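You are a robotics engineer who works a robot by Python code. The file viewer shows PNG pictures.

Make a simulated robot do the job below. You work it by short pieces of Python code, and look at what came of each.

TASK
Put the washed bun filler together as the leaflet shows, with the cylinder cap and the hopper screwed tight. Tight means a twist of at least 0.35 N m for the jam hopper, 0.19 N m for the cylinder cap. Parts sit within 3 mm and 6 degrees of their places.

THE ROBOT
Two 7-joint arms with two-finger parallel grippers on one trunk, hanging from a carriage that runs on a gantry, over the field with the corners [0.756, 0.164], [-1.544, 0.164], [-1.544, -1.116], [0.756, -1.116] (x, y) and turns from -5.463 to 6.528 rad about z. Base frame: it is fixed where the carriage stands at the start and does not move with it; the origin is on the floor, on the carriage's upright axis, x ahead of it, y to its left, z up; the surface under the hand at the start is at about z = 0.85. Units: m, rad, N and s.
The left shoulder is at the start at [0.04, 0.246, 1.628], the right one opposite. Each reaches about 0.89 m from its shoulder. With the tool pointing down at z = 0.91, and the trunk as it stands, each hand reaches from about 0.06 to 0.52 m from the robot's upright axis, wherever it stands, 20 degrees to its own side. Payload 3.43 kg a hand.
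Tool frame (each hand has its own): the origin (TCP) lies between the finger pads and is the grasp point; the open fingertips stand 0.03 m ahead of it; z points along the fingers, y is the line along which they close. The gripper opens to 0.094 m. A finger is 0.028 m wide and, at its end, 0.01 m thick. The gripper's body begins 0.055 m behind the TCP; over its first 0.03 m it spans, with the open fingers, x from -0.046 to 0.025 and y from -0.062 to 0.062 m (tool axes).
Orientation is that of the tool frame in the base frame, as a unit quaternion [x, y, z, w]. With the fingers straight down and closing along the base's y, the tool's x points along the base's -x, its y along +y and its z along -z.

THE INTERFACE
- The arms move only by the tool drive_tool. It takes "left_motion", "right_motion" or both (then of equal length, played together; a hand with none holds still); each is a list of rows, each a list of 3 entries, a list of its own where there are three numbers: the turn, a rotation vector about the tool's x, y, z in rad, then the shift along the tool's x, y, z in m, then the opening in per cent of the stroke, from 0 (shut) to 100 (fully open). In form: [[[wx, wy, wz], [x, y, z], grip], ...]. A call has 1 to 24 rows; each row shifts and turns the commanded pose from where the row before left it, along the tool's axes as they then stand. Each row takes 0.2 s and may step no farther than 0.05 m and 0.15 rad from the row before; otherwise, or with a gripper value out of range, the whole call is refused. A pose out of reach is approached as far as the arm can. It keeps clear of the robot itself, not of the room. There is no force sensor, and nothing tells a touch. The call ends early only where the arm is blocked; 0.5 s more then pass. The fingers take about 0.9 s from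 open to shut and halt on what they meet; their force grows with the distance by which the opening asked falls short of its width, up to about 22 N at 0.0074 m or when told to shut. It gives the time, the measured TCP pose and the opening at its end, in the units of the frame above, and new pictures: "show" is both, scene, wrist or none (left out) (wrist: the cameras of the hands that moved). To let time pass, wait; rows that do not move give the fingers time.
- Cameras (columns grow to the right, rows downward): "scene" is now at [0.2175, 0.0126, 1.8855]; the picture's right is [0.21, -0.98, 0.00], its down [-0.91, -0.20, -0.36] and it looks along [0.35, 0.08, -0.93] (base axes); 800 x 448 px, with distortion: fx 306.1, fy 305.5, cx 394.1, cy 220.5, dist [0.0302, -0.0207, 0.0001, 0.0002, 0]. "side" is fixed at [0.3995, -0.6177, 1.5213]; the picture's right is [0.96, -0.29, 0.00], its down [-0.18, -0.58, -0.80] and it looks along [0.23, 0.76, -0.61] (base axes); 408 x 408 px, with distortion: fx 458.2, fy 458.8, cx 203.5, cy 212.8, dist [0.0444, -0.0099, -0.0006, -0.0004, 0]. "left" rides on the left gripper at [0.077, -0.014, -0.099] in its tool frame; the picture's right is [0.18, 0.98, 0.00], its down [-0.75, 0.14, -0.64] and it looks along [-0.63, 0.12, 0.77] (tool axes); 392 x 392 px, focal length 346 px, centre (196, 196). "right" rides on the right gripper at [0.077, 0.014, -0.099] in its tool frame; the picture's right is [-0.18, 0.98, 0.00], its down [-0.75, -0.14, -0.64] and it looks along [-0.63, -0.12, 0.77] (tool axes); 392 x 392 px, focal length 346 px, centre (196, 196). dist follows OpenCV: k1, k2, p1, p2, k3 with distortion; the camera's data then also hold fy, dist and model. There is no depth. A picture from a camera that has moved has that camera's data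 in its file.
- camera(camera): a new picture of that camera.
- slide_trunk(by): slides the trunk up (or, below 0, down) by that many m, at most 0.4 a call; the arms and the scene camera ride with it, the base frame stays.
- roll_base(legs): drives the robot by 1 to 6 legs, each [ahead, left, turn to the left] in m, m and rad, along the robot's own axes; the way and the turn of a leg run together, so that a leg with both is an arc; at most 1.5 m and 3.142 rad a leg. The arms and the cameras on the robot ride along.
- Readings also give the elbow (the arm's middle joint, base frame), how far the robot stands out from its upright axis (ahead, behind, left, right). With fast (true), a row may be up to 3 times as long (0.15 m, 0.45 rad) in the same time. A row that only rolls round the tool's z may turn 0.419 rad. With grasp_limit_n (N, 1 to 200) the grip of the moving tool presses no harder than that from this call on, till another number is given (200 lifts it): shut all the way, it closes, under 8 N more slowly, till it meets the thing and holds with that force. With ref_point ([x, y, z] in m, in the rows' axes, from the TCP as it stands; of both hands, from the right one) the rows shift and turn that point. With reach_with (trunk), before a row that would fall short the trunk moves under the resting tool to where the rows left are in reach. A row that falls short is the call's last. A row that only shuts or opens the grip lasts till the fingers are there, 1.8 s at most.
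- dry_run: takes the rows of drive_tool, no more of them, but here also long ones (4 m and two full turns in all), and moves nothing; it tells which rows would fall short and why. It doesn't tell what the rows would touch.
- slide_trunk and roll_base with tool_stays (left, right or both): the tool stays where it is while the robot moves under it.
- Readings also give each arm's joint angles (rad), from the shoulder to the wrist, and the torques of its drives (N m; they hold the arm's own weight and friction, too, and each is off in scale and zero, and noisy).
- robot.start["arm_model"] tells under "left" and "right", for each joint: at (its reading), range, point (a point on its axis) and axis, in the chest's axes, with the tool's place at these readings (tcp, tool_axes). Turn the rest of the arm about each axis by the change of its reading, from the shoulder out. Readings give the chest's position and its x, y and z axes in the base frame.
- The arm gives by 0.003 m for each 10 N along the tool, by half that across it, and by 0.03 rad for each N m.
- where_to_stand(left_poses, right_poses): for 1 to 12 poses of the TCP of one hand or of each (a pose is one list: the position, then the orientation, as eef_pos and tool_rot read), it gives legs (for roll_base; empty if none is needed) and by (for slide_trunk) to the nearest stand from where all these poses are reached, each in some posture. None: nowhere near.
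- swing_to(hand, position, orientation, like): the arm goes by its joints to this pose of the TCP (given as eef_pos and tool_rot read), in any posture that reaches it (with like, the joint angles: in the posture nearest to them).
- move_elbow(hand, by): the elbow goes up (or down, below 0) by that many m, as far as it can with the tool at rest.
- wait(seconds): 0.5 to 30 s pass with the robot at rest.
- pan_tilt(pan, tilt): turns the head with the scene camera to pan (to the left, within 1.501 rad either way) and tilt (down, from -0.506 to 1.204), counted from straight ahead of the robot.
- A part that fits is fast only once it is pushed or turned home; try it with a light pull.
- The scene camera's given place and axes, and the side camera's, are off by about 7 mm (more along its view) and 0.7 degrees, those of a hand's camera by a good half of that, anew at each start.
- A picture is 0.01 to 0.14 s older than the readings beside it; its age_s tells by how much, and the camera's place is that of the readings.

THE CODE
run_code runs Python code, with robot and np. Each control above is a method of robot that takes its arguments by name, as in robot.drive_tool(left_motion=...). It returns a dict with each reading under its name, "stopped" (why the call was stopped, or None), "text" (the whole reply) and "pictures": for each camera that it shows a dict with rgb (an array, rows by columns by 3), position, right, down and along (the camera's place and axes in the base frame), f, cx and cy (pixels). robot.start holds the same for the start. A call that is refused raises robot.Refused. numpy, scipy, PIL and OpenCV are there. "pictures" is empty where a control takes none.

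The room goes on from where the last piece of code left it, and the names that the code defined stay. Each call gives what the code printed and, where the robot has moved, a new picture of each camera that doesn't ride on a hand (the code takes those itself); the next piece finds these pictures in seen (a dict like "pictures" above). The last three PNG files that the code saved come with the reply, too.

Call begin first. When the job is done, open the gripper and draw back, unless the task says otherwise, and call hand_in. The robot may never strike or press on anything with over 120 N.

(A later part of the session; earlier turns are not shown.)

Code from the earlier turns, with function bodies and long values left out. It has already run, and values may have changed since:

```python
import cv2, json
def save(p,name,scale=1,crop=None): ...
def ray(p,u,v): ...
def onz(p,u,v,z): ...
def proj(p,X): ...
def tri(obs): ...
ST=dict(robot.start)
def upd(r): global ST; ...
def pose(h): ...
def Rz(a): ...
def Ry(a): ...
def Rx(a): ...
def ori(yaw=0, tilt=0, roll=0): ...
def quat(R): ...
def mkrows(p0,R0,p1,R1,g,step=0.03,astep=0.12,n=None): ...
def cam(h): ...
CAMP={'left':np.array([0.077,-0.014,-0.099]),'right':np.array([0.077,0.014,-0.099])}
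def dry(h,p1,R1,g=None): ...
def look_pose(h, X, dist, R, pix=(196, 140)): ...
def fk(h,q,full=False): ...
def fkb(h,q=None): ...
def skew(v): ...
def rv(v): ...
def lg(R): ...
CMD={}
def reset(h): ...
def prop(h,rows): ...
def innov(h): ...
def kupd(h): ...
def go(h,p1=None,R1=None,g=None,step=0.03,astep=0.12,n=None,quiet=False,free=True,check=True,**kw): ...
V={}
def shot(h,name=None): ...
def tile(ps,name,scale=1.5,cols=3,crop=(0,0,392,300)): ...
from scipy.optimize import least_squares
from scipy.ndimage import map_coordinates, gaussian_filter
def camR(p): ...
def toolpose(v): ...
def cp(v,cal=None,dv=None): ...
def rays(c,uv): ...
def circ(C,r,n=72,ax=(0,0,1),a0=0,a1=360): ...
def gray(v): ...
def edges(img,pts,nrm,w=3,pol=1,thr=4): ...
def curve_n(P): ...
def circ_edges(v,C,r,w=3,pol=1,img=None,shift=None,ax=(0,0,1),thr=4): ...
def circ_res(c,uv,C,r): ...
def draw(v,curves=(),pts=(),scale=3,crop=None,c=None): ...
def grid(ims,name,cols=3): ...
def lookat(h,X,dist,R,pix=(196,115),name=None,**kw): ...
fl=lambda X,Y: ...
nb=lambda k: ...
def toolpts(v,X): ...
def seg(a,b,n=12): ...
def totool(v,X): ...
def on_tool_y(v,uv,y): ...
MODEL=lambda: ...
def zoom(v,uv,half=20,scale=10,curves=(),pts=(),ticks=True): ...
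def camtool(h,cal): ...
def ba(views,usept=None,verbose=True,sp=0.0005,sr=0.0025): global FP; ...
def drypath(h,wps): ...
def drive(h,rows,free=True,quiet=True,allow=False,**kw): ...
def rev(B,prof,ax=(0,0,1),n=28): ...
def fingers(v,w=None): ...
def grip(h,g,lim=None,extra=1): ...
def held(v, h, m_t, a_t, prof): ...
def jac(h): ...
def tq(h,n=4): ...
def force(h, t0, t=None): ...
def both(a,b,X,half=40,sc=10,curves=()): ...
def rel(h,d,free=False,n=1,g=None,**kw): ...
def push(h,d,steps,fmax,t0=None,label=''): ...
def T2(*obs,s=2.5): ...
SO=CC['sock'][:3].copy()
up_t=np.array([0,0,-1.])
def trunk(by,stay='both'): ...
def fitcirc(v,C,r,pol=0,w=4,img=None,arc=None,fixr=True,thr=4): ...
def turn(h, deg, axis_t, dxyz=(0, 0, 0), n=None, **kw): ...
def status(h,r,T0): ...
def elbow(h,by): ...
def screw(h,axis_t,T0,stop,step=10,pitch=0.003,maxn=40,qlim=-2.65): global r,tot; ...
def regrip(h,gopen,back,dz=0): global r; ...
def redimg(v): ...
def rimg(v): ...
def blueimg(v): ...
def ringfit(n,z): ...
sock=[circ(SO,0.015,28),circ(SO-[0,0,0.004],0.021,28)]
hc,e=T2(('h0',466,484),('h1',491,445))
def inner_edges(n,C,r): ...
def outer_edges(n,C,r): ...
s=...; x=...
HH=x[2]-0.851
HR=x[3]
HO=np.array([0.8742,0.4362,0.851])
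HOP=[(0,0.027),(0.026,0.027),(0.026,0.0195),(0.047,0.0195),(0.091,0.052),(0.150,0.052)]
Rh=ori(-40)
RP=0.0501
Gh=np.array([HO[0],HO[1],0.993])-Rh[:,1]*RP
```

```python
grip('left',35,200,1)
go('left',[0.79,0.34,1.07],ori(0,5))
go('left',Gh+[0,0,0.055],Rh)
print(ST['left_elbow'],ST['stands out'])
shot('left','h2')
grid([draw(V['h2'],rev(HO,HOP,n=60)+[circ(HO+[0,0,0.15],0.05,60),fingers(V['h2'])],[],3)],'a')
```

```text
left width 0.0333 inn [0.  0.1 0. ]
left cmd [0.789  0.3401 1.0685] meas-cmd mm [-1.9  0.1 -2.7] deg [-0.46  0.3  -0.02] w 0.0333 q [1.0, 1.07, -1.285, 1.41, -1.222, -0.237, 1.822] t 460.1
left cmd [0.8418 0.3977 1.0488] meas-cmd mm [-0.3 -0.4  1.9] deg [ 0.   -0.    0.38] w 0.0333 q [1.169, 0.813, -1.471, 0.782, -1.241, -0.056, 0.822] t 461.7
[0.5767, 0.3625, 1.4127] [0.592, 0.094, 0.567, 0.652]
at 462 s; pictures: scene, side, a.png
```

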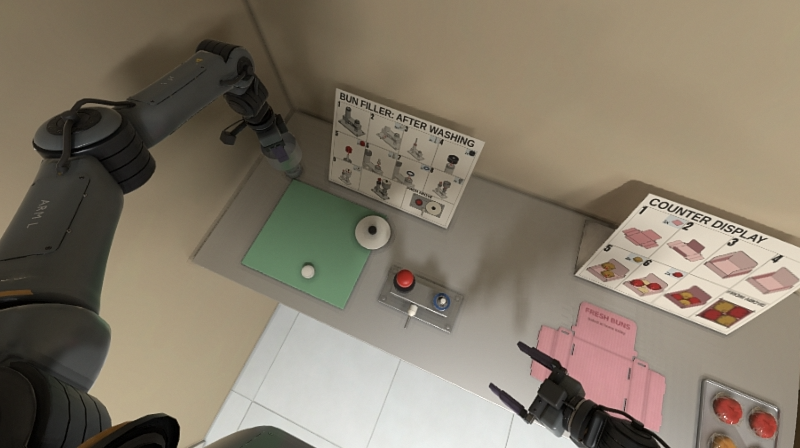

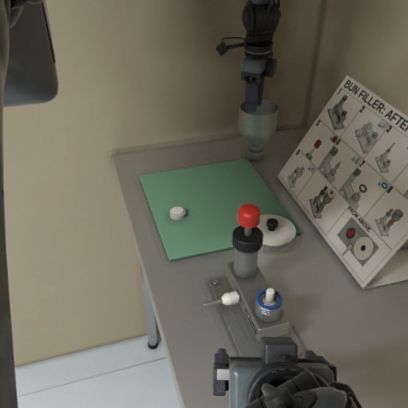

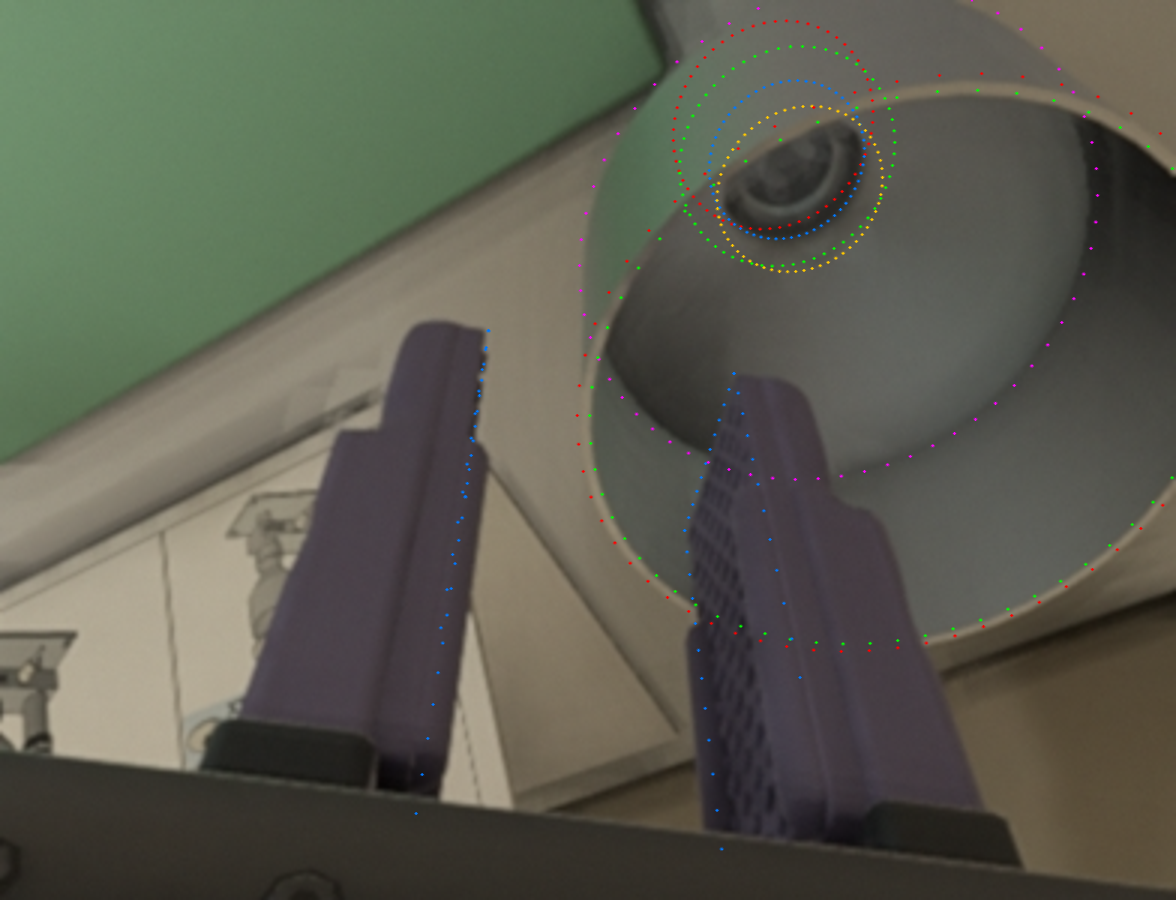

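```python
trunk(-0.04)
def rimfit(n,C,verbose=True,r=0.050):
    v=V[n];a=v['rgb'].astype(float);img=a[...,0]-a[...,2]+0.3*a.mean(2)
    fing=(a[...,2]>a[...,1]+1.5)&(a[...,0]>a[...,1]+1.5);fing=cv2.dilate(cv2.morphologyEx(fing.astype(np.uint8),cv2.MORPH_OPEN,np.ones((5,5))),np.ones((11,11)))>0
    fing[255:]=True
    def arc(P,N):
        ok=(P[:,0]>3)&(P[:,0]<388)&(P[:,1]>3)&(P[:,1]<388);i=np.clip(P,0,391).astype(int);return ok&~fing[i[:,1],i[:,0]]
    C,r_,E,sd=fitcirc(v,C,r,1,w=5,img=img,arc=arc,fixr=False,thr=5)
    if verbose: print(n,'rim',C,'r',round(r_,4),'sd',round(sd,2),len(E),'tool',totool(v,C))
    return C,r_,E
C,_,E=rimfit('h2',HO+[0,0,0.15])
Gh=np.array([C[0],C[1],0.993])-Rh[:,1]*RP
go('left',Gh+[0,0,0.045],Rh)
shot('left','h3');C,_,E=rimfit('h3',HO+[0,0,0.15])
Gh=np.array([C[0],C[1],0.993])-Rh[:,1]*RP
go('left',Gh,Rh,g=25,step=0.01)
shot('left','h4');C,r_,E=rimfit('h4',C)
grid([draw(V['h4'],[circ(C,r_,60),fingers(V['h4'])],[E],3)],'a')
```

```text
trunk None [0.301, -0.1111, 1.4659] [0.5691, 0.3778, 1.3916] [1.246, 0.878, -1.487, 0.902, -1.312, -0.061, 0.887] [-0.3, 1.527, -0.644, 2.279, -0.229, 0.063, 0.627]
h2 rim [0.8748 0.4361 1.001 ] r 0.05 sd 0.17 52 tool [-0.0008  0.0507  0.0481]
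left cmd [0.8427 0.3985 1.0374] meas-cmd mm [ 0.3  1.5 -1.2] deg [ 0.19  0.18 -0.13] w 0.0333 q [1.229, 0.86, -1.494, 0.869, -1.288, -0.054, 0.864] t 463.7
h3 rim [0.8754 0.4367 1.001 ] r 0.05 sd 0.14 47 tool [-0.0006  0.0501  0.0362]
left cmd [0.8431 0.398  0.9926] meas-cmd mm [-0.5 -0.8 -1. ] deg [-0.29 -0.14 -0.13] w 0.0227 q [1.161, 0.784, -1.51, 0.73, -1.201, -0.016, 0.803] t 465.1
h4 rim [0.8752 0.4361 1.001 ] r 0.0501 sd 0.28 22 tool [-0.0001  0.05   -0.0086]
at 465 s; pictures: scene, side, a.png
```

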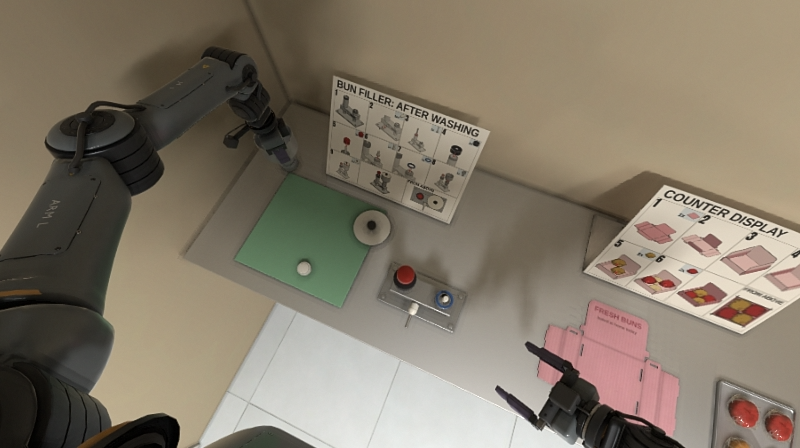

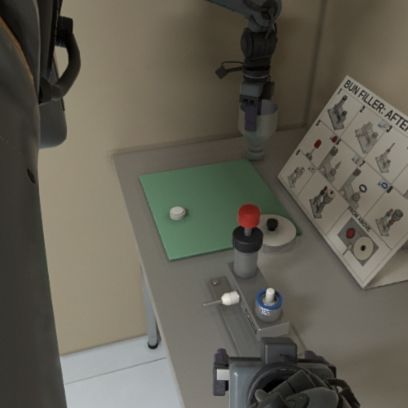

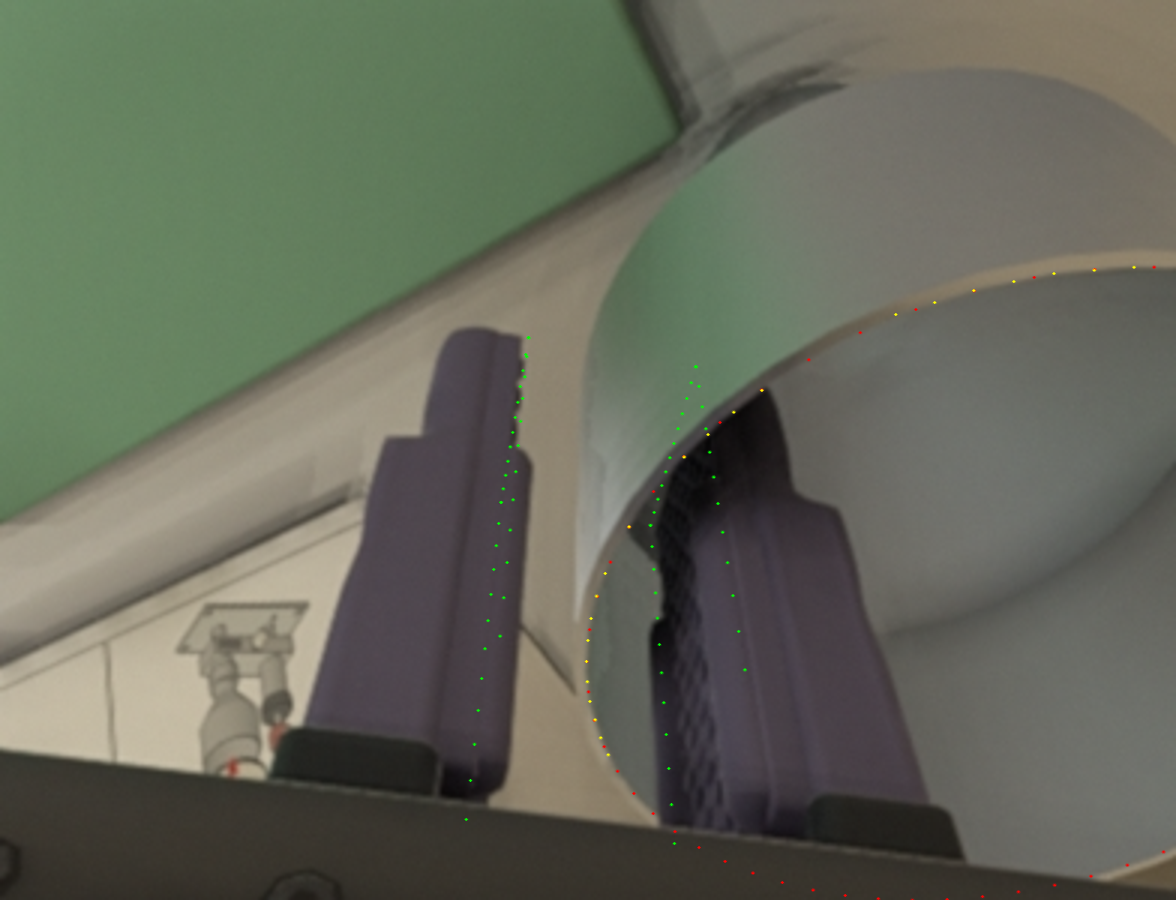

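```python
T0=tq('left')
grip('left',12,None,1)
r=grip('left',0,None,3);status('left',r,T0)
shot('left','h5');rimfit('h5',C)
r=rel('left',[0,0,0.005],n=2);status('left',r,T0)
r=rel('left',[0,0,0.012],n=3);status('left',r,T0)
shot('left','h6');C2,r_,E=rimfit('h6',C+[0,0,0.017])
ho_t=np.array([0,0.050,-0.0086+0.150])
grid([draw(V[n],held(V[n],'left',ho_t,up_t,HOP[4:]),[],2.5) for n in('h5','h6')],'a')
```

```text
left width 0.011 inn [-0.4 -0.5 -0.2]
left width 0.0061 inn [ 0.  -0.6 -0.1]
z 0.9925 cmdz 0.9926 inn [ 0.  -0.6 -0.1] rot [ 0.  -0.2 -0.2] F [-0.9  0.3  0.1] t7 0.04 q7 0.803 w 0.0061
h5 rim [0.8728 0.4363 1.001 ] r 0.0489 sd 0.14 8 tool [ 0.002   0.0486 -0.0084]
z 0.9965 cmdz 0.9976 inn [-0.9 -0.1 -1.1] rot [-0.4  0.1 -0.1] F [0.  0.2 4.1] t7 -0.06 q7 0.806 w 0.0061
z 1.0089 cmdz 1.0096 inn [-1.8 -0.9 -0.7] rot [0.1 0.  0.2] F [0.7 0.1 2.5] t7 -0.01 q7 0.827 w 0.0061
h6 rim [0.8752 0.4361 1.018 ] r 0.05 sd nan 0 tool [-0.0004  0.0504 -0.0086]
at 472 s; pictures: scene, side, a.png
```

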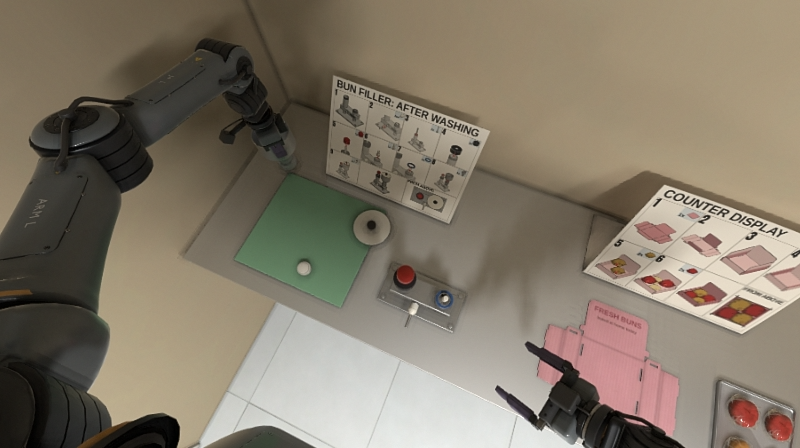

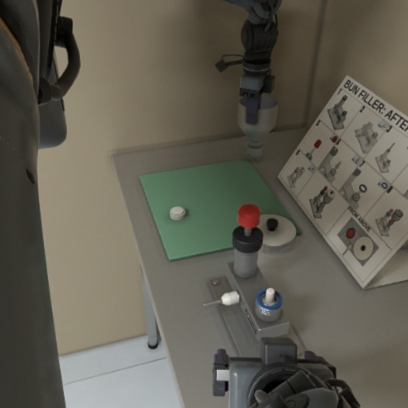

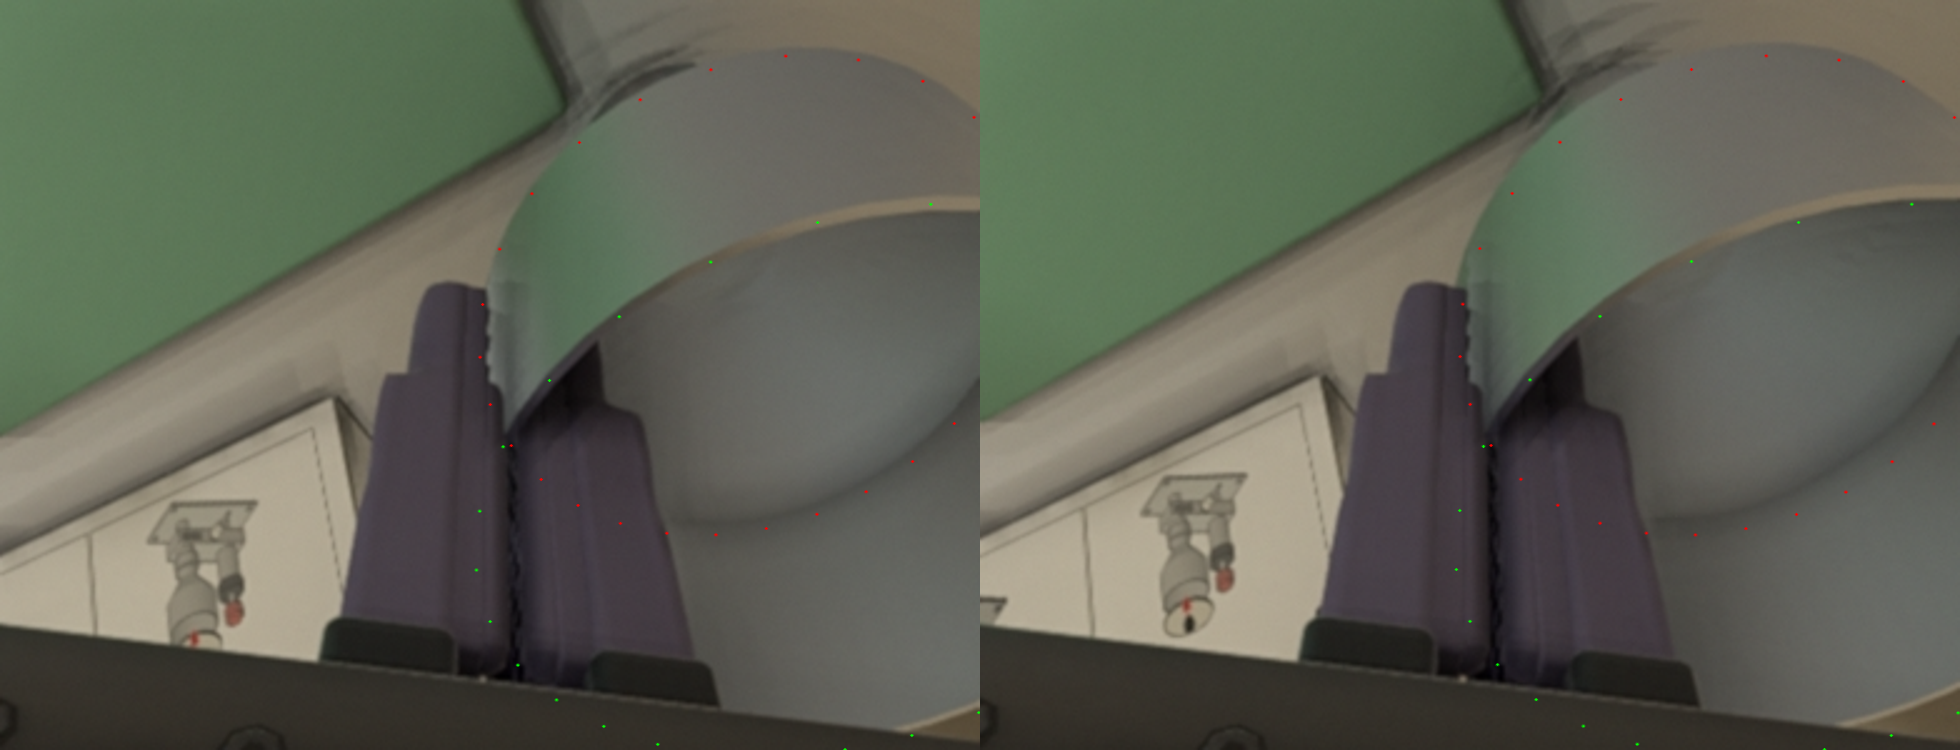

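```python
def hop_go(B,yaw,step=0.02,astep=0.08,**kw):
    R=ori(yaw);return go('left',np.array(B)-R@ho_t,R,step=step,astep=astep,**kw)
hop_go([0.86,0.42,0.90],-40)
hop_go([0.78,0.30,0.92],-30)
trunk(0.16)
shot('left','h7')
print(drypath('left',[(np.array([0.77,0.08,1.0])-ori(-20)@ho_t,ori(-20),5),(np.array([0.77,-0.16,1.0])-ori(-20)@ho_t,ori(-20),5),(np.array([0.651,-0.16,1.0])-ori(-15)@ho_t,ori(-15),4),(np.array([0.651,-0.16,0.935])-ori(-15)@ho_t,ori(-15),2)]))
grid([draw(V[n],held(V[n],'left',ho_t,up_t,HOP[4:]),[],2.5) for n in('h6','h7')],'a')
```

```text
left cmd [0.8278 0.3819 1.0411] meas-cmd mm [-0.3  0.6 -0.8] deg [-0.04 -0.11  0.12] w 0.0062 q [1.194, 0.925, -1.442, 1.031, -1.304, -0.101, 0.949] t 472.5
left cmd [0.7543 0.2565 1.0611] meas-cmd mm [-1.8 -0.7 -0.9] deg [-0.17 -0.19 -0.02] w 0.006 q [1.194, 1.042, -1.499, 1.67, -1.326, -0.209, 1.641] t 474.7
trunk None [0.3008, -0.1105, 1.6256] [0.543, 0.3699, 1.4843] [0.984, 0.85, -1.628, 1.302, -0.974, -0.23, 1.436] [-0.155, 1.086, -0.831, 1.78, -0.36, 0.145, 0.3]
every row is in reach
at 478 s; pictures: scene, side, a.png
```

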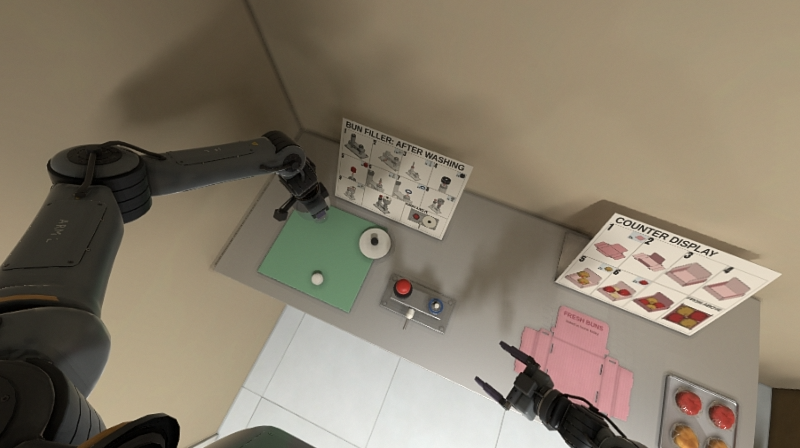

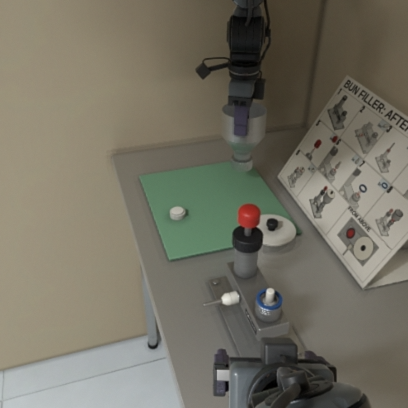

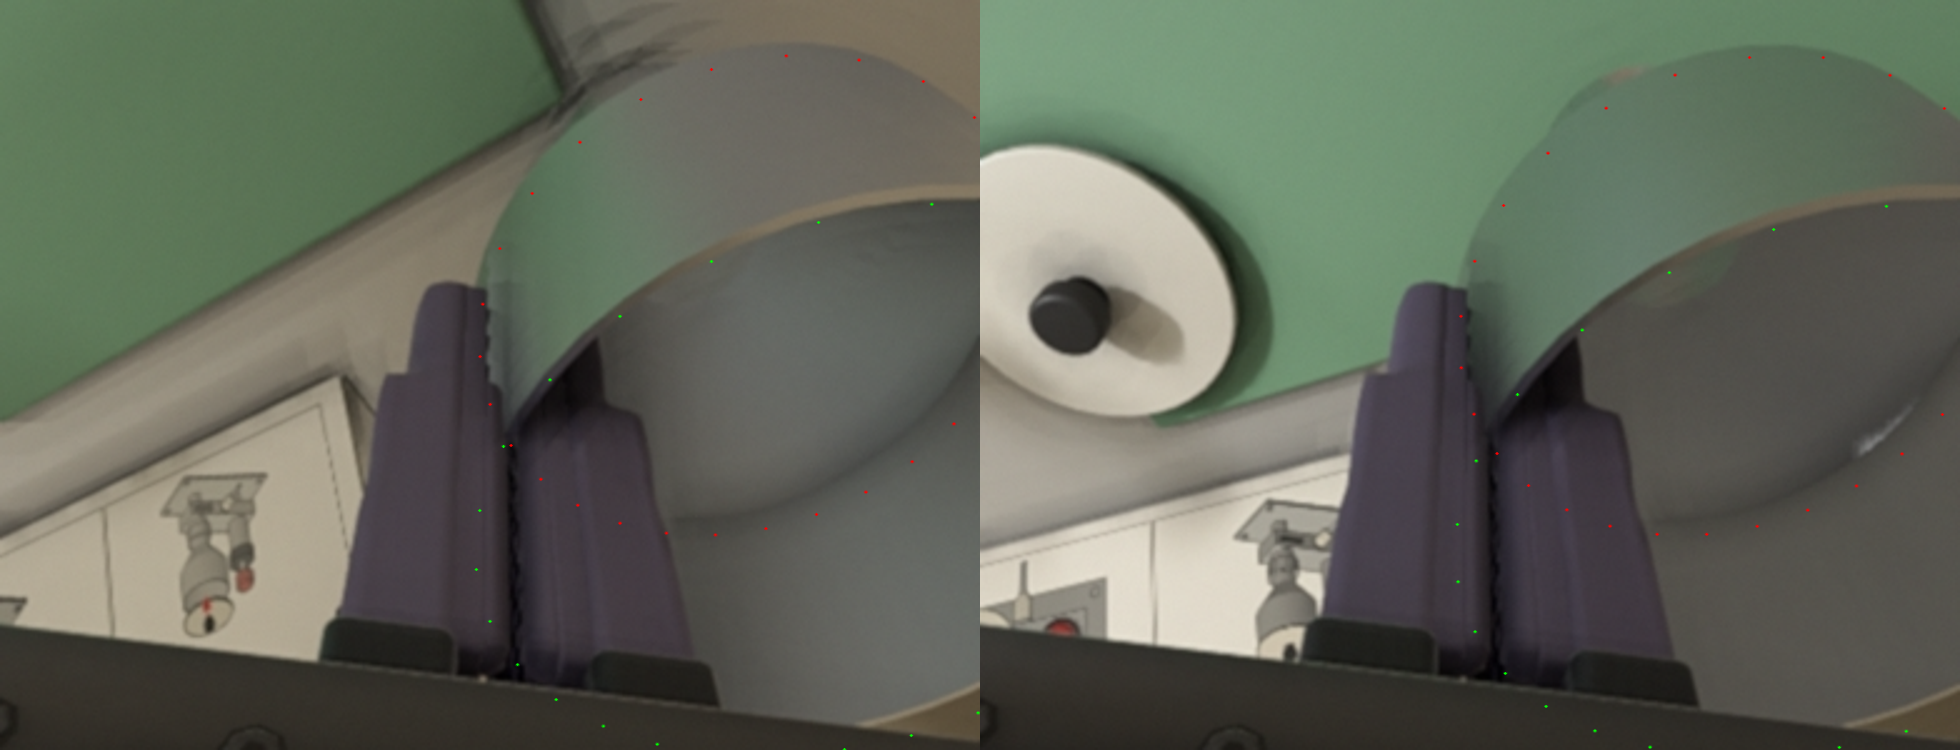

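```python
hop_go([0.77,0.10,1.0],-20)
hop_go([0.77,-0.15,1.0],-20)
hop_go([0.651,-0.1605,1.0],-15)
hop_go([0.651,-0.1605,0.988],-15,step=0.006)
shot('left','h8')
Xh=np.array([0.651,-0.1605,1.025])
for n,R,dist in(('h9',ori(105,62),0.31),('h10',ori(20,62),0.31)):
    t=look_pose('right',Xh,dist,R,(200,135));print(t,t+R@CAMP['right'])
    if n=='h10': go('right',[0.53,-0.31,1.04],ori(60,62))
    go('right',t,R);shot('right',n)
grid([draw(V[n],held(V['h8'],'left',ho_t,up_t,HOP)+sock,[],4,(90,20,310,260)) for n in('h9','h10')],'a')
```

```text
left cmd [0.7522 0.0526 1.141 ] meas-cmd mm [-1.2 -0.7 -0.6] deg [-0.02 -0.11  0.08] w 0.0058 q [1.103, 0.552, -1.585, 1.525, -1.279, -0.386, 2.142] t 480.4
left cmd [ 0.7534 -0.1954  1.1404] meas-cmd mm [ 0.8  3.2 -1.7] deg [-0.02 -0.11  0.08] w 0.0058 q [1.148, -0.154, -1.677, 0.944, -1.288, -0.318, 2.299] t 483.4
left cmd [ 0.6379 -0.2093  1.1409] meas-cmd mm [-0.1 -1.4 -0.9] deg [ 0.23 -0.03 -0.4 ] w 0.0058 q [1.107, -0.112, -1.751, 1.354, -1.351, -0.424, 2.763] t 485.8
left cmd [ 0.6384 -0.2089  1.1294] meas-cmd mm [ 0.8 -0.2 -0.2] deg [0.01 0.11 0.18] w 0.0058 q [1.089, -0.112, -1.761, 1.325, -1.319, -0.431, 2.737] t 486.6
[ 0.6878 -0.3425  1.0383] [ 0.7062 -0.4654  1.0168]
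right cmd [ 0.6872 -0.3419  1.0386] meas-cmd mm [-1.1  1.3  0.5] deg [ 0.13 -0.02 -0.43] w 0.094 q [0.77, 0.518, -1.571, 0.595, -1.1, 0.997, -0.375] t 488.4
[ 0.4729 -0.213   1.0383] [ 0.352  -0.2421  1.0168]
right cmd [ 0.5311 -0.3107  1.0402] meas-cmd mm [ 2.4 -1.5  0.6] deg [ 0.1  -0.25  0.15] w 0.094 q [-0.499, 0.791, -0.487, 1.644, -0.339, 0.347, 0.094] t 490.3
right cmd [ 0.4722 -0.2131  1.0383] meas-cmd mm [-1.7 -0.1  0.2] deg [-0.36 -0.05  0.07] w 0.094 q [-0.829, 0.248, -0.508, 1.7, 0.262, 0.243, -0.054] t 492.8
at 493 s; pictures: scene, side, a.png
```

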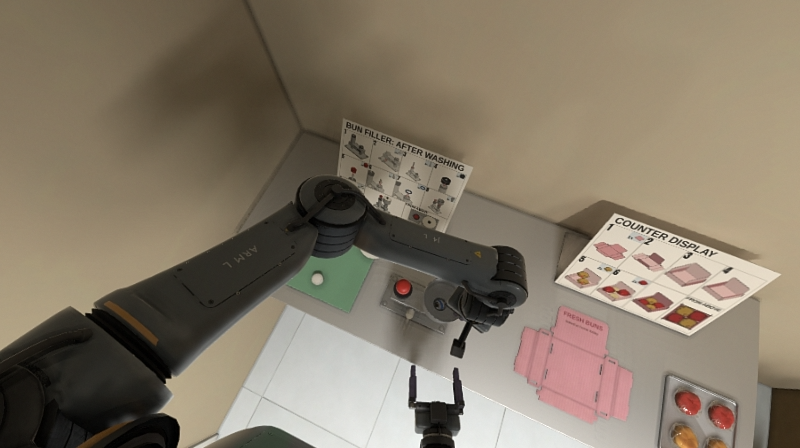

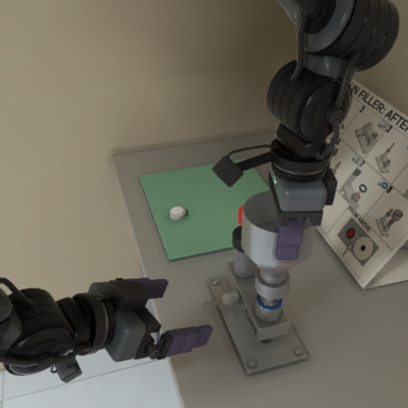

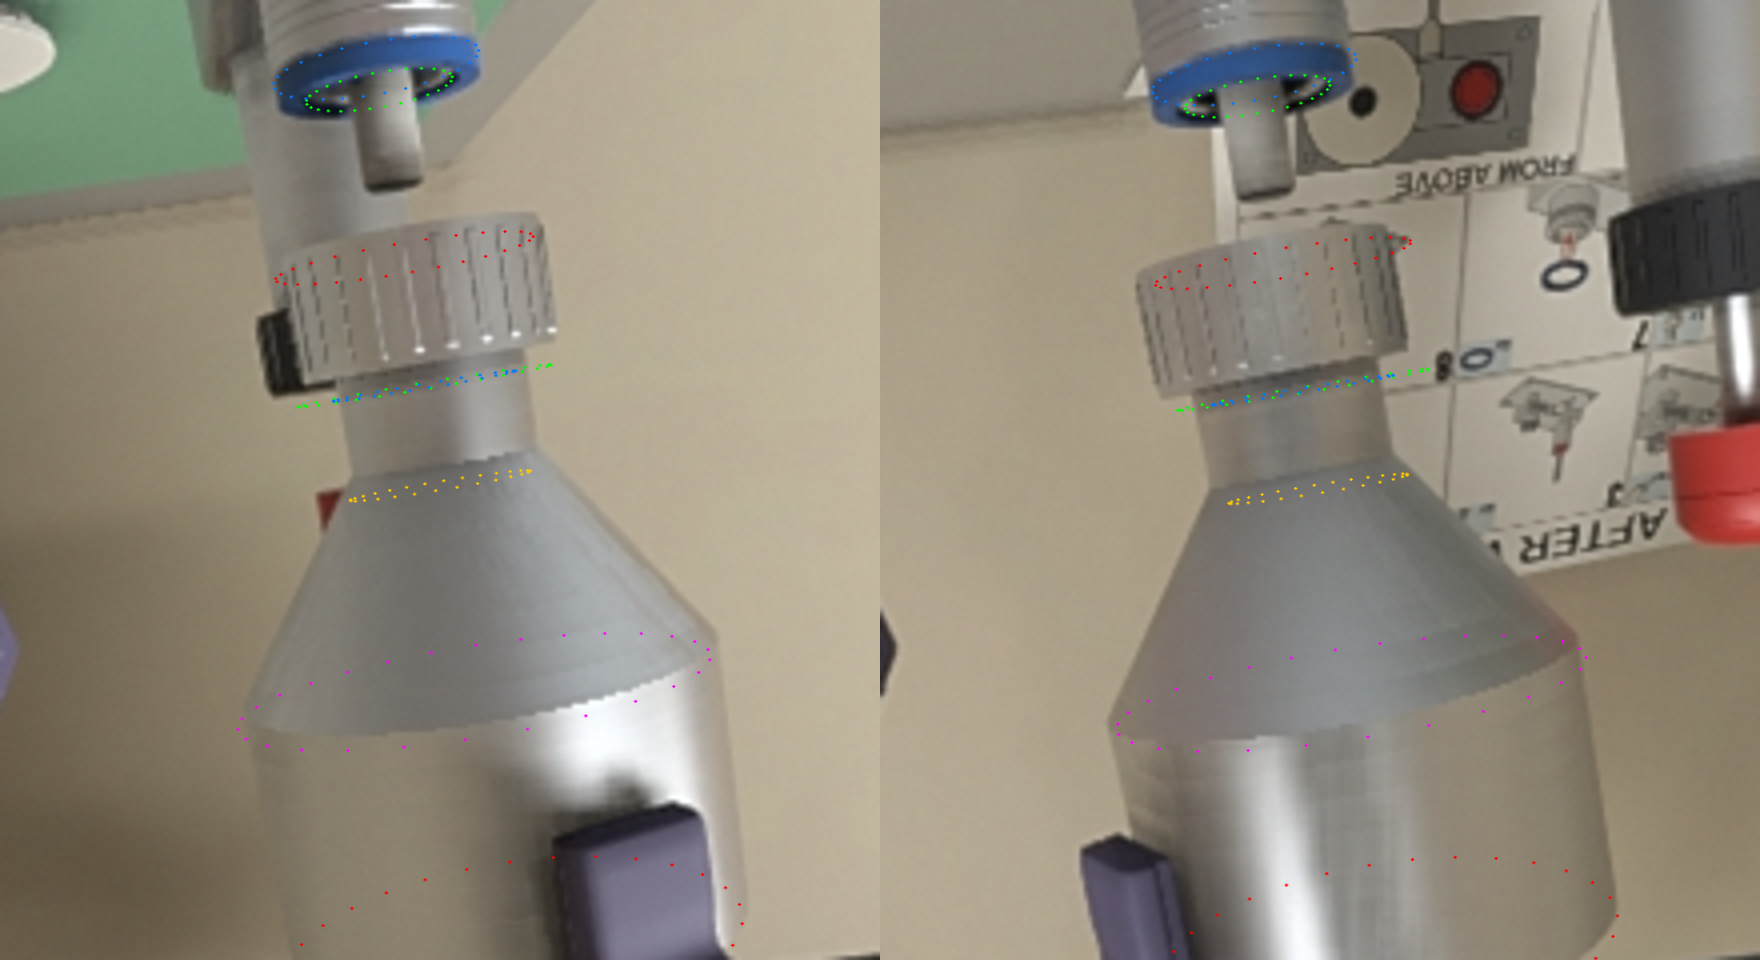

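```python
def sil(c,B,a,segs,n=8):
    a=np.array(a,float);a/=np.linalg.norm(a);e1=np.cross([0,1.,0],a);e1/=np.linalg.norm(e1);e2=np.cross(a,e1);P=[];N=[]
    for z1,r1,z2,r2 in segs:
        k=(r2-r1)/(z2-z1);S={1:[],-1:[]}
        for z in np.linspace(z1,z2,n+2)[1:-1]:
            r=r1+k*(z-z1);D=B+z*a-c['position'];u,w=D@e1,D@e2;th0=np.arctan2(w,u);cs=np.clip((k*(D@a)-r)/np.hypot(u,w),-1,1)
            for s in(1,-1):
                th=th0+s*np.arccos(cs);S[s].append(B+z*a+r*(np.cos(th)*e1+np.sin(th)*e2))
        mid=proj(c,B+a*(z1+z2)/2)
        for s in S:
            p=proj(c,np.array(S[s]));t=p[-1]-p[0];nn=np.array([t[1],-t[0]])/np.linalg.norm(t)
            if nn@(p.mean(0)-mid)<0: nn=-nn
            P.append(p);N.append(np.tile(nn,(n,1)))
    return np.vstack(P),np.vstack(N)
def cedges(v,P,N,w,thr=8):
    a=v['rgb'].astype(float);s=np.arange(-w-1,w+1.01,0.25);out=np.full(P.shape,np.nan)
    for j,(p,n) in enumerate(zip(P,N)):
        q=p[None]+s[:,None]*n[None]-0.5
        if q.min()<0 or q.max()>391: continue
        I=np.stack([map_coordinates(a[...,k],[q[:,1],q[:,0]],order=3,prefilter=False) for k in range(3)],1)
        d=I[4:]-I[:-4];g=np.linalg.norm(d,axis=1)+2*np.abs(d[:,0]-d[:,2]);ss=s[2:-2];i=np.argmax(g)
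        if i==0 or i==len(g)-1 or g[i]<thr: continue
        out[j]=p+n*(ss[i]+0.125*(g[i-1]-g[i+1])/(g[i-1]-2*g[i]+g[i+1]-1e-9))
    return out
HS=[0.0272,0.0197,0.052,0.026,0.047,0.091]
def hsegs(s): return [(0.002,s[0],s[3]-0.001,s[0]),(s[3]+0.002,s[1],s[4],s[1]),(s[4],s[1],s[5],s[2]),(s[5],s[2],0.145,s[2])]
def axv(x): a=np.array([x[0],x[1],1.]);return a/np.linalg.norm(a)
def camfix(n):
    # shift the view so that the ring on the socket fits
    v=V[n];v['dv']=np.zeros(6)
    for it in range(3):
        c=cp(v);P=proj(c,circ(SO+[0,0,0.0003],0.0207,60));N=curve_n(P);m=N[:,1]>-0.2
        Pb=proj(c,circ(SO-[0,0,0.004],0.0207,60));Nb=curve_n(Pb);mb=Nb[:,1]<0.2
        P=np.vstack([P[m],Pb[mb]]);N=np.vstack([N[m],Nb[mb]]);E=cedges(v,P,N,3,15);ok=~np.isnan(E[:,0])
        s=least_squares(lambda d:np.sum((E[ok]-P[ok]-d)*N[ok],1),[0,0],loss='soft_l1',f_scale=0.4).x
        dist=(SO-c['position'])@c['along'];v['dv'][:3]-=(s[0]*c['right']+s[1]*c['down'])*dist/c['f']
    return v['dv'][:3]
def hopfit(ns,B,a,shape=False):
    x=np.r_[B,a[0],a[1],HS[:3]];x0=x.copy()
    for w in(6,3,2):
        obs={}
        for n in ns:
            P,N=sil(cp(V[n]),x[:3],axv(x[3:5]),hsegs(list(x[5:])+HS[3:]));obs[n]=(cedges(V[n],P,N,w),N)
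        def f(x):
            r=[]
            for n in ns:
                P,_=sil(cp(V[n]),x[:3],axv(x[3:5]),hsegs(list(x[5:])+HS[3:]));E,N=obs[n];ok=~np.isnan(E[:,0]);r.append(np.sum((E-P)*N,1)[ok])
            return np.r_[np.concatenate(r),(x-x0)/np.r_[[.02]*3,.1,.1,[.002 if shape else 1e-5]*3]*0.3]
        s=least_squares(f,x,loss='soft_l1',f_scale=0.3,x_scale=0.001);x=s.x
    if shape: HS[:3]=list(x[5:])
    print('B',x[:3],'rel socket mm',np.round((x[:3]-SO)*1000,1),'tilt deg',np.round(np.degrees(x[3:5]),2),'r',x[5:],'mad',np.median(np.abs(s.fun)).round(2))
    return x[:3],axv(x[3:5]),obs
for n in('h9','h10'): print(camfix(n))
B0=toolpts(V['h8'],ho_t)+[-0.002,-0.003,-0.003]
B,a,obs=hopfit(['h9','h10'],B0,[0,0.02],True)
HOP=[(0,HS[0]),(0.026,HS[0]),(0.026,HS[1]),(0.047,HS[1]),(0.091,HS[2]),(0.150,HS[2])]
grid([draw(V[n],rev(B,HOP,a)+sock,[obs[n][0][~np.isnan(obs[n][0][:,0])]],4,(90,20,310,260)) for n in('h9','h10')],'a')
```

```text
[-0.     -0.0001  0.0007]
[-0.0003  0.001   0.0002]
B [ 0.6499 -0.1643  0.9838] rel socket mm [-1.  -3.7 29.1] tilt deg [-0.18  1.62] r [0.027  0.0199 0.0519] mad 0.1
at 493 s; pictures: a.png
```

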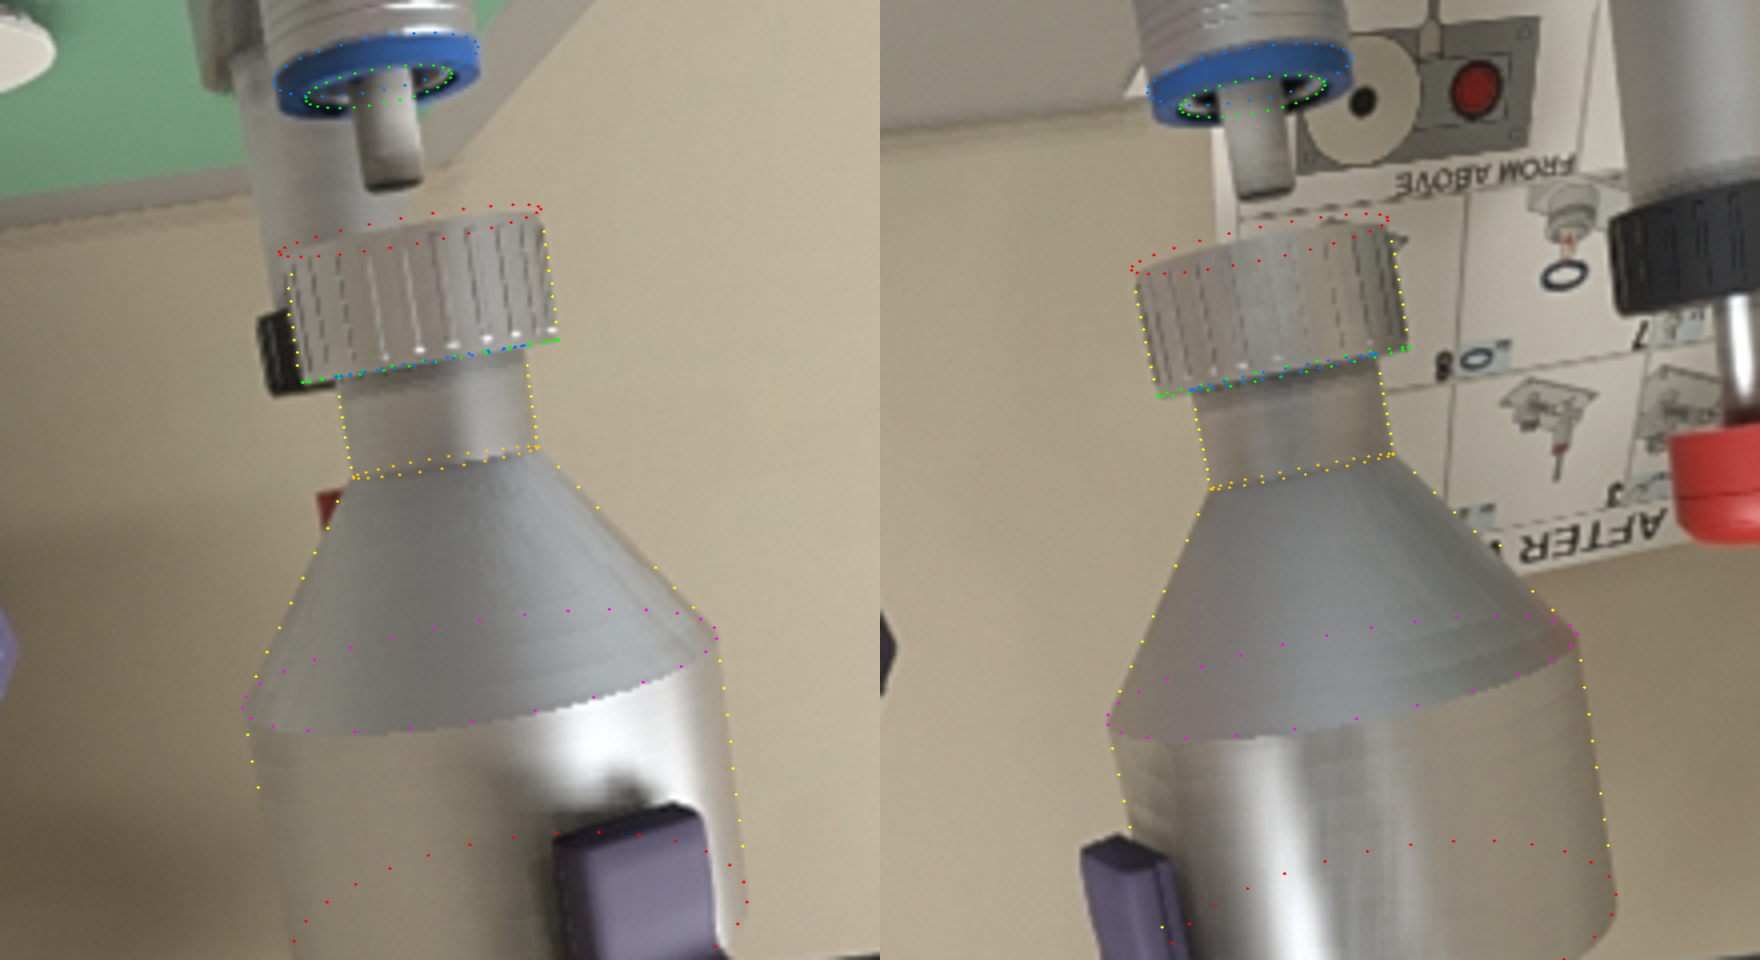

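```python
def level(B,a,Bt):
    global ho_t,ha_t
    p,R,_=CMD['left'];ho_t=R.T@(B-p);ha_t=R.T@a
    w=np.cross(a,[0,0,1.]);R1=rv(w)@R
    go('left',np.array(Bt)-R1@ho_t,R1,step=0.005,astep=0.01,free=False,check=False)
level(B,a,[SO[0],SO[1],B[2]])
rel('left',[0,0,0.9585-B[2]],n=5)
shot('right','h11')
R=ori(105,62);Xh=np.array([0.651,-0.1605,1.01]);OBS4=(look_pose('right',Xh,0.31,R,(200,135)),R)
go('right',[0.53,-0.31,1.04],ori(60,62));go('right',*OBS4);shot('right','h12')
for n in('h11','h12'): print(camfix(n))
B,a,obs=hopfit(['h11','h12'],np.array([SO[0],SO[1],0.9585]),[0,0])
grid([draw(V[n],rev(B,HOP,a)+sock,[obs[n][0][~np.isnan(obs[n][0][:,0])]],4,(90,10,310,250)) for n in('h11','h12')],'a')
```

```text
left cmd [ 0.6398 -0.2093  1.1281] meas-cmd mm [0.9 0.6 0.9] deg [0.05 0.26 0.25] w 0.0058 q [1.089, -0.141, -1.766, 1.278, -1.342, -0.415, 2.735] t 493.7
right cmd [ 0.5303 -0.3103  1.0404] meas-cmd mm [ 0.9 -0.8  1.1] deg [ 0.12  0.   -0.31] w 0.094 q [-0.499, 0.798, -0.501, 1.656, -0.318, 0.339, 0.11] t 496.6
right cmd [ 0.6875 -0.3425  1.0231] meas-cmd mm [-0.6  0.4 -0.4] deg [ 0.11  0.12 -0.35] w 0.094 q [0.782, 0.429, -1.728, 0.45, -1.012, 1.147, -0.34] t 499.1
[-0.0004  0.001   0.0008]
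[-0.0007 -0.0001 -0.    ]
B [ 0.6501 -0.1595  0.9597] rel socket mm [-0.8  1.1  5. ] tilt deg [-0.03 -0.23] r [0.027  0.0199 0.0519] mad 0.15
at 499 s; pictures: scene, side, a.png
```

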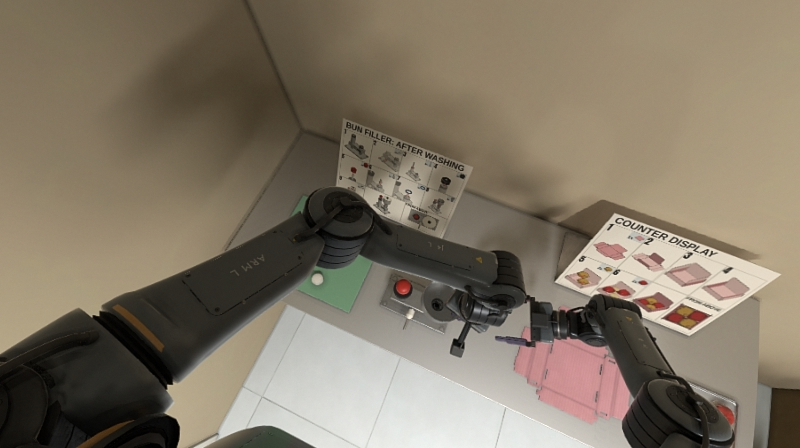

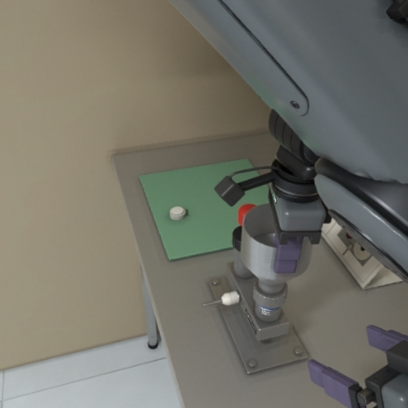

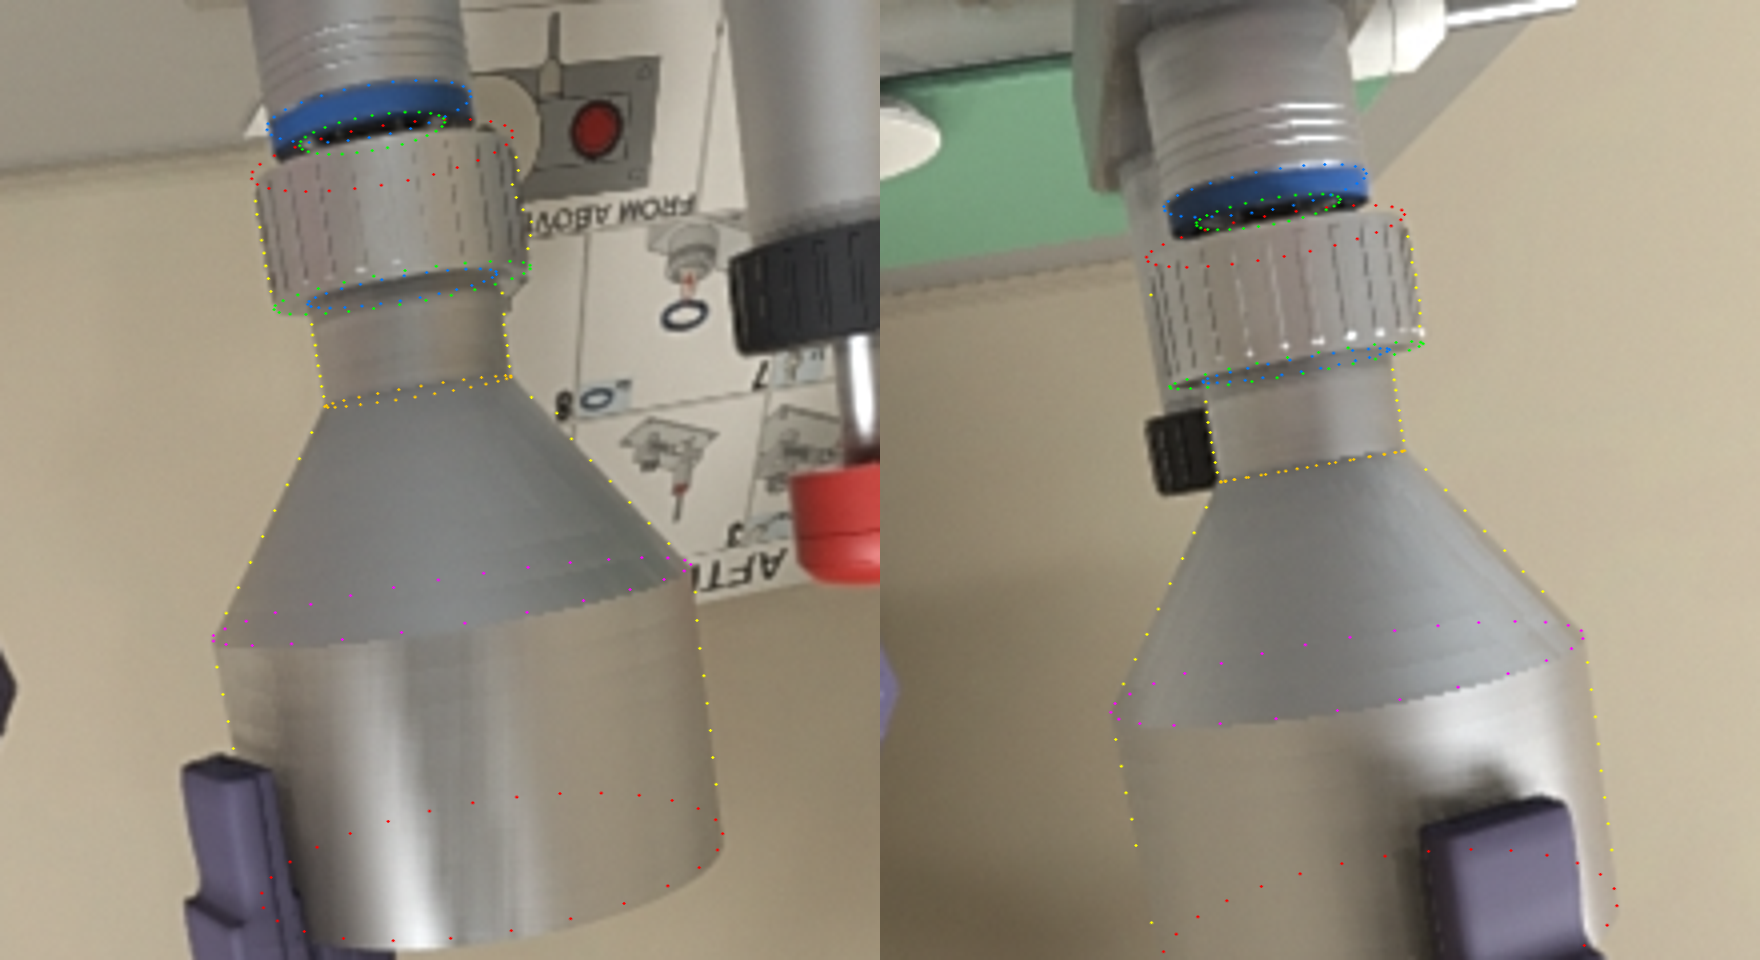

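```python
p,R,_=CMD['left'];ho_t=R.T@(B-p);ha_t=R.T@a
rel('left',[0.0007,-0.0010,-0.002])
T0=tq('left')
push('left',[0,0,-0.0015],14,3.5,T0)
shot('right','h13');shot('left','h14');print('nut bottom',(pose('left')[0]+pose('left')[1]@ho_t))
Bn=CMD['left'][0]+CMD['left'][1]@ho_t
V['h13']['dv']=V['h12']['dv'].copy()
grid([draw(V['h13'],rev([SO[0],SO[1],Bn[2]],HOP),[],4,(90,10,310,250)),draw(V['h14'],[],[],2.5)],'a')
```

```text
0 cmd [ 0.6405 -0.2103  1.0992] inn [ 0.6  0.4 -0. ] F [ 0.3 -0.3 -0.6] w 0.0058
1 cmd [ 0.6405 -0.2103  1.0977] inn [-1.3  1.  -0.4] F [ 0.2 -0.4 -0.4] w 0.0058
2 cmd [ 0.6405 -0.2103  1.0962] inn [ 1.1 -0.3  0.3] F [ 0.2 -0.3 -0.3] w 0.0058
3 cmd [ 0.6405 -0.2103  1.0947] inn [ 2.1 -0.3  0.2] F [-0.3 -0.4 -0.1] w 0.0058
4 cmd [ 0.6405 -0.2103  1.0932] inn [-0.4  0.8  0.4] F [ 0.  -0.4 -1.5] w 0.0058
5 cmd [ 0.6405 -0.2103  1.0917] inn [0.3 0.4 0.2] F [ 0.3 -0.4 -0.7] w 0.0058
6 cmd [ 0.6405 -0.2103  1.0902] inn [-0.5  0.6  0.6] F [ 0.2 -0.2 -1.3] w 0.0058
7 cmd [ 0.6405 -0.2103  1.0887] inn [0.5 0.3 0.1] F [ 0.1 -0.4 -1. ] w 0.0058
8 cmd [ 0.6405 -0.2103  1.0872] inn [0.2 0.7 0.2] F [-0.  -0.5 -1.1] w 0.0056
9 cmd [ 0.6405 -0.2103  1.0857] inn [1.  0.5 0.4] F [-0.2 -0.4 -1.4] w 0.0057
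10 cmd [ 0.6405 -0.2103  1.0842] inn [-1.   0.9  0.9] F [ 3.6 -2.8 -5.4] w 0.0059
nut bottom [ 0.6492 -0.1594  0.9421]
at 508 s; pictures: scene, side, a.png
```

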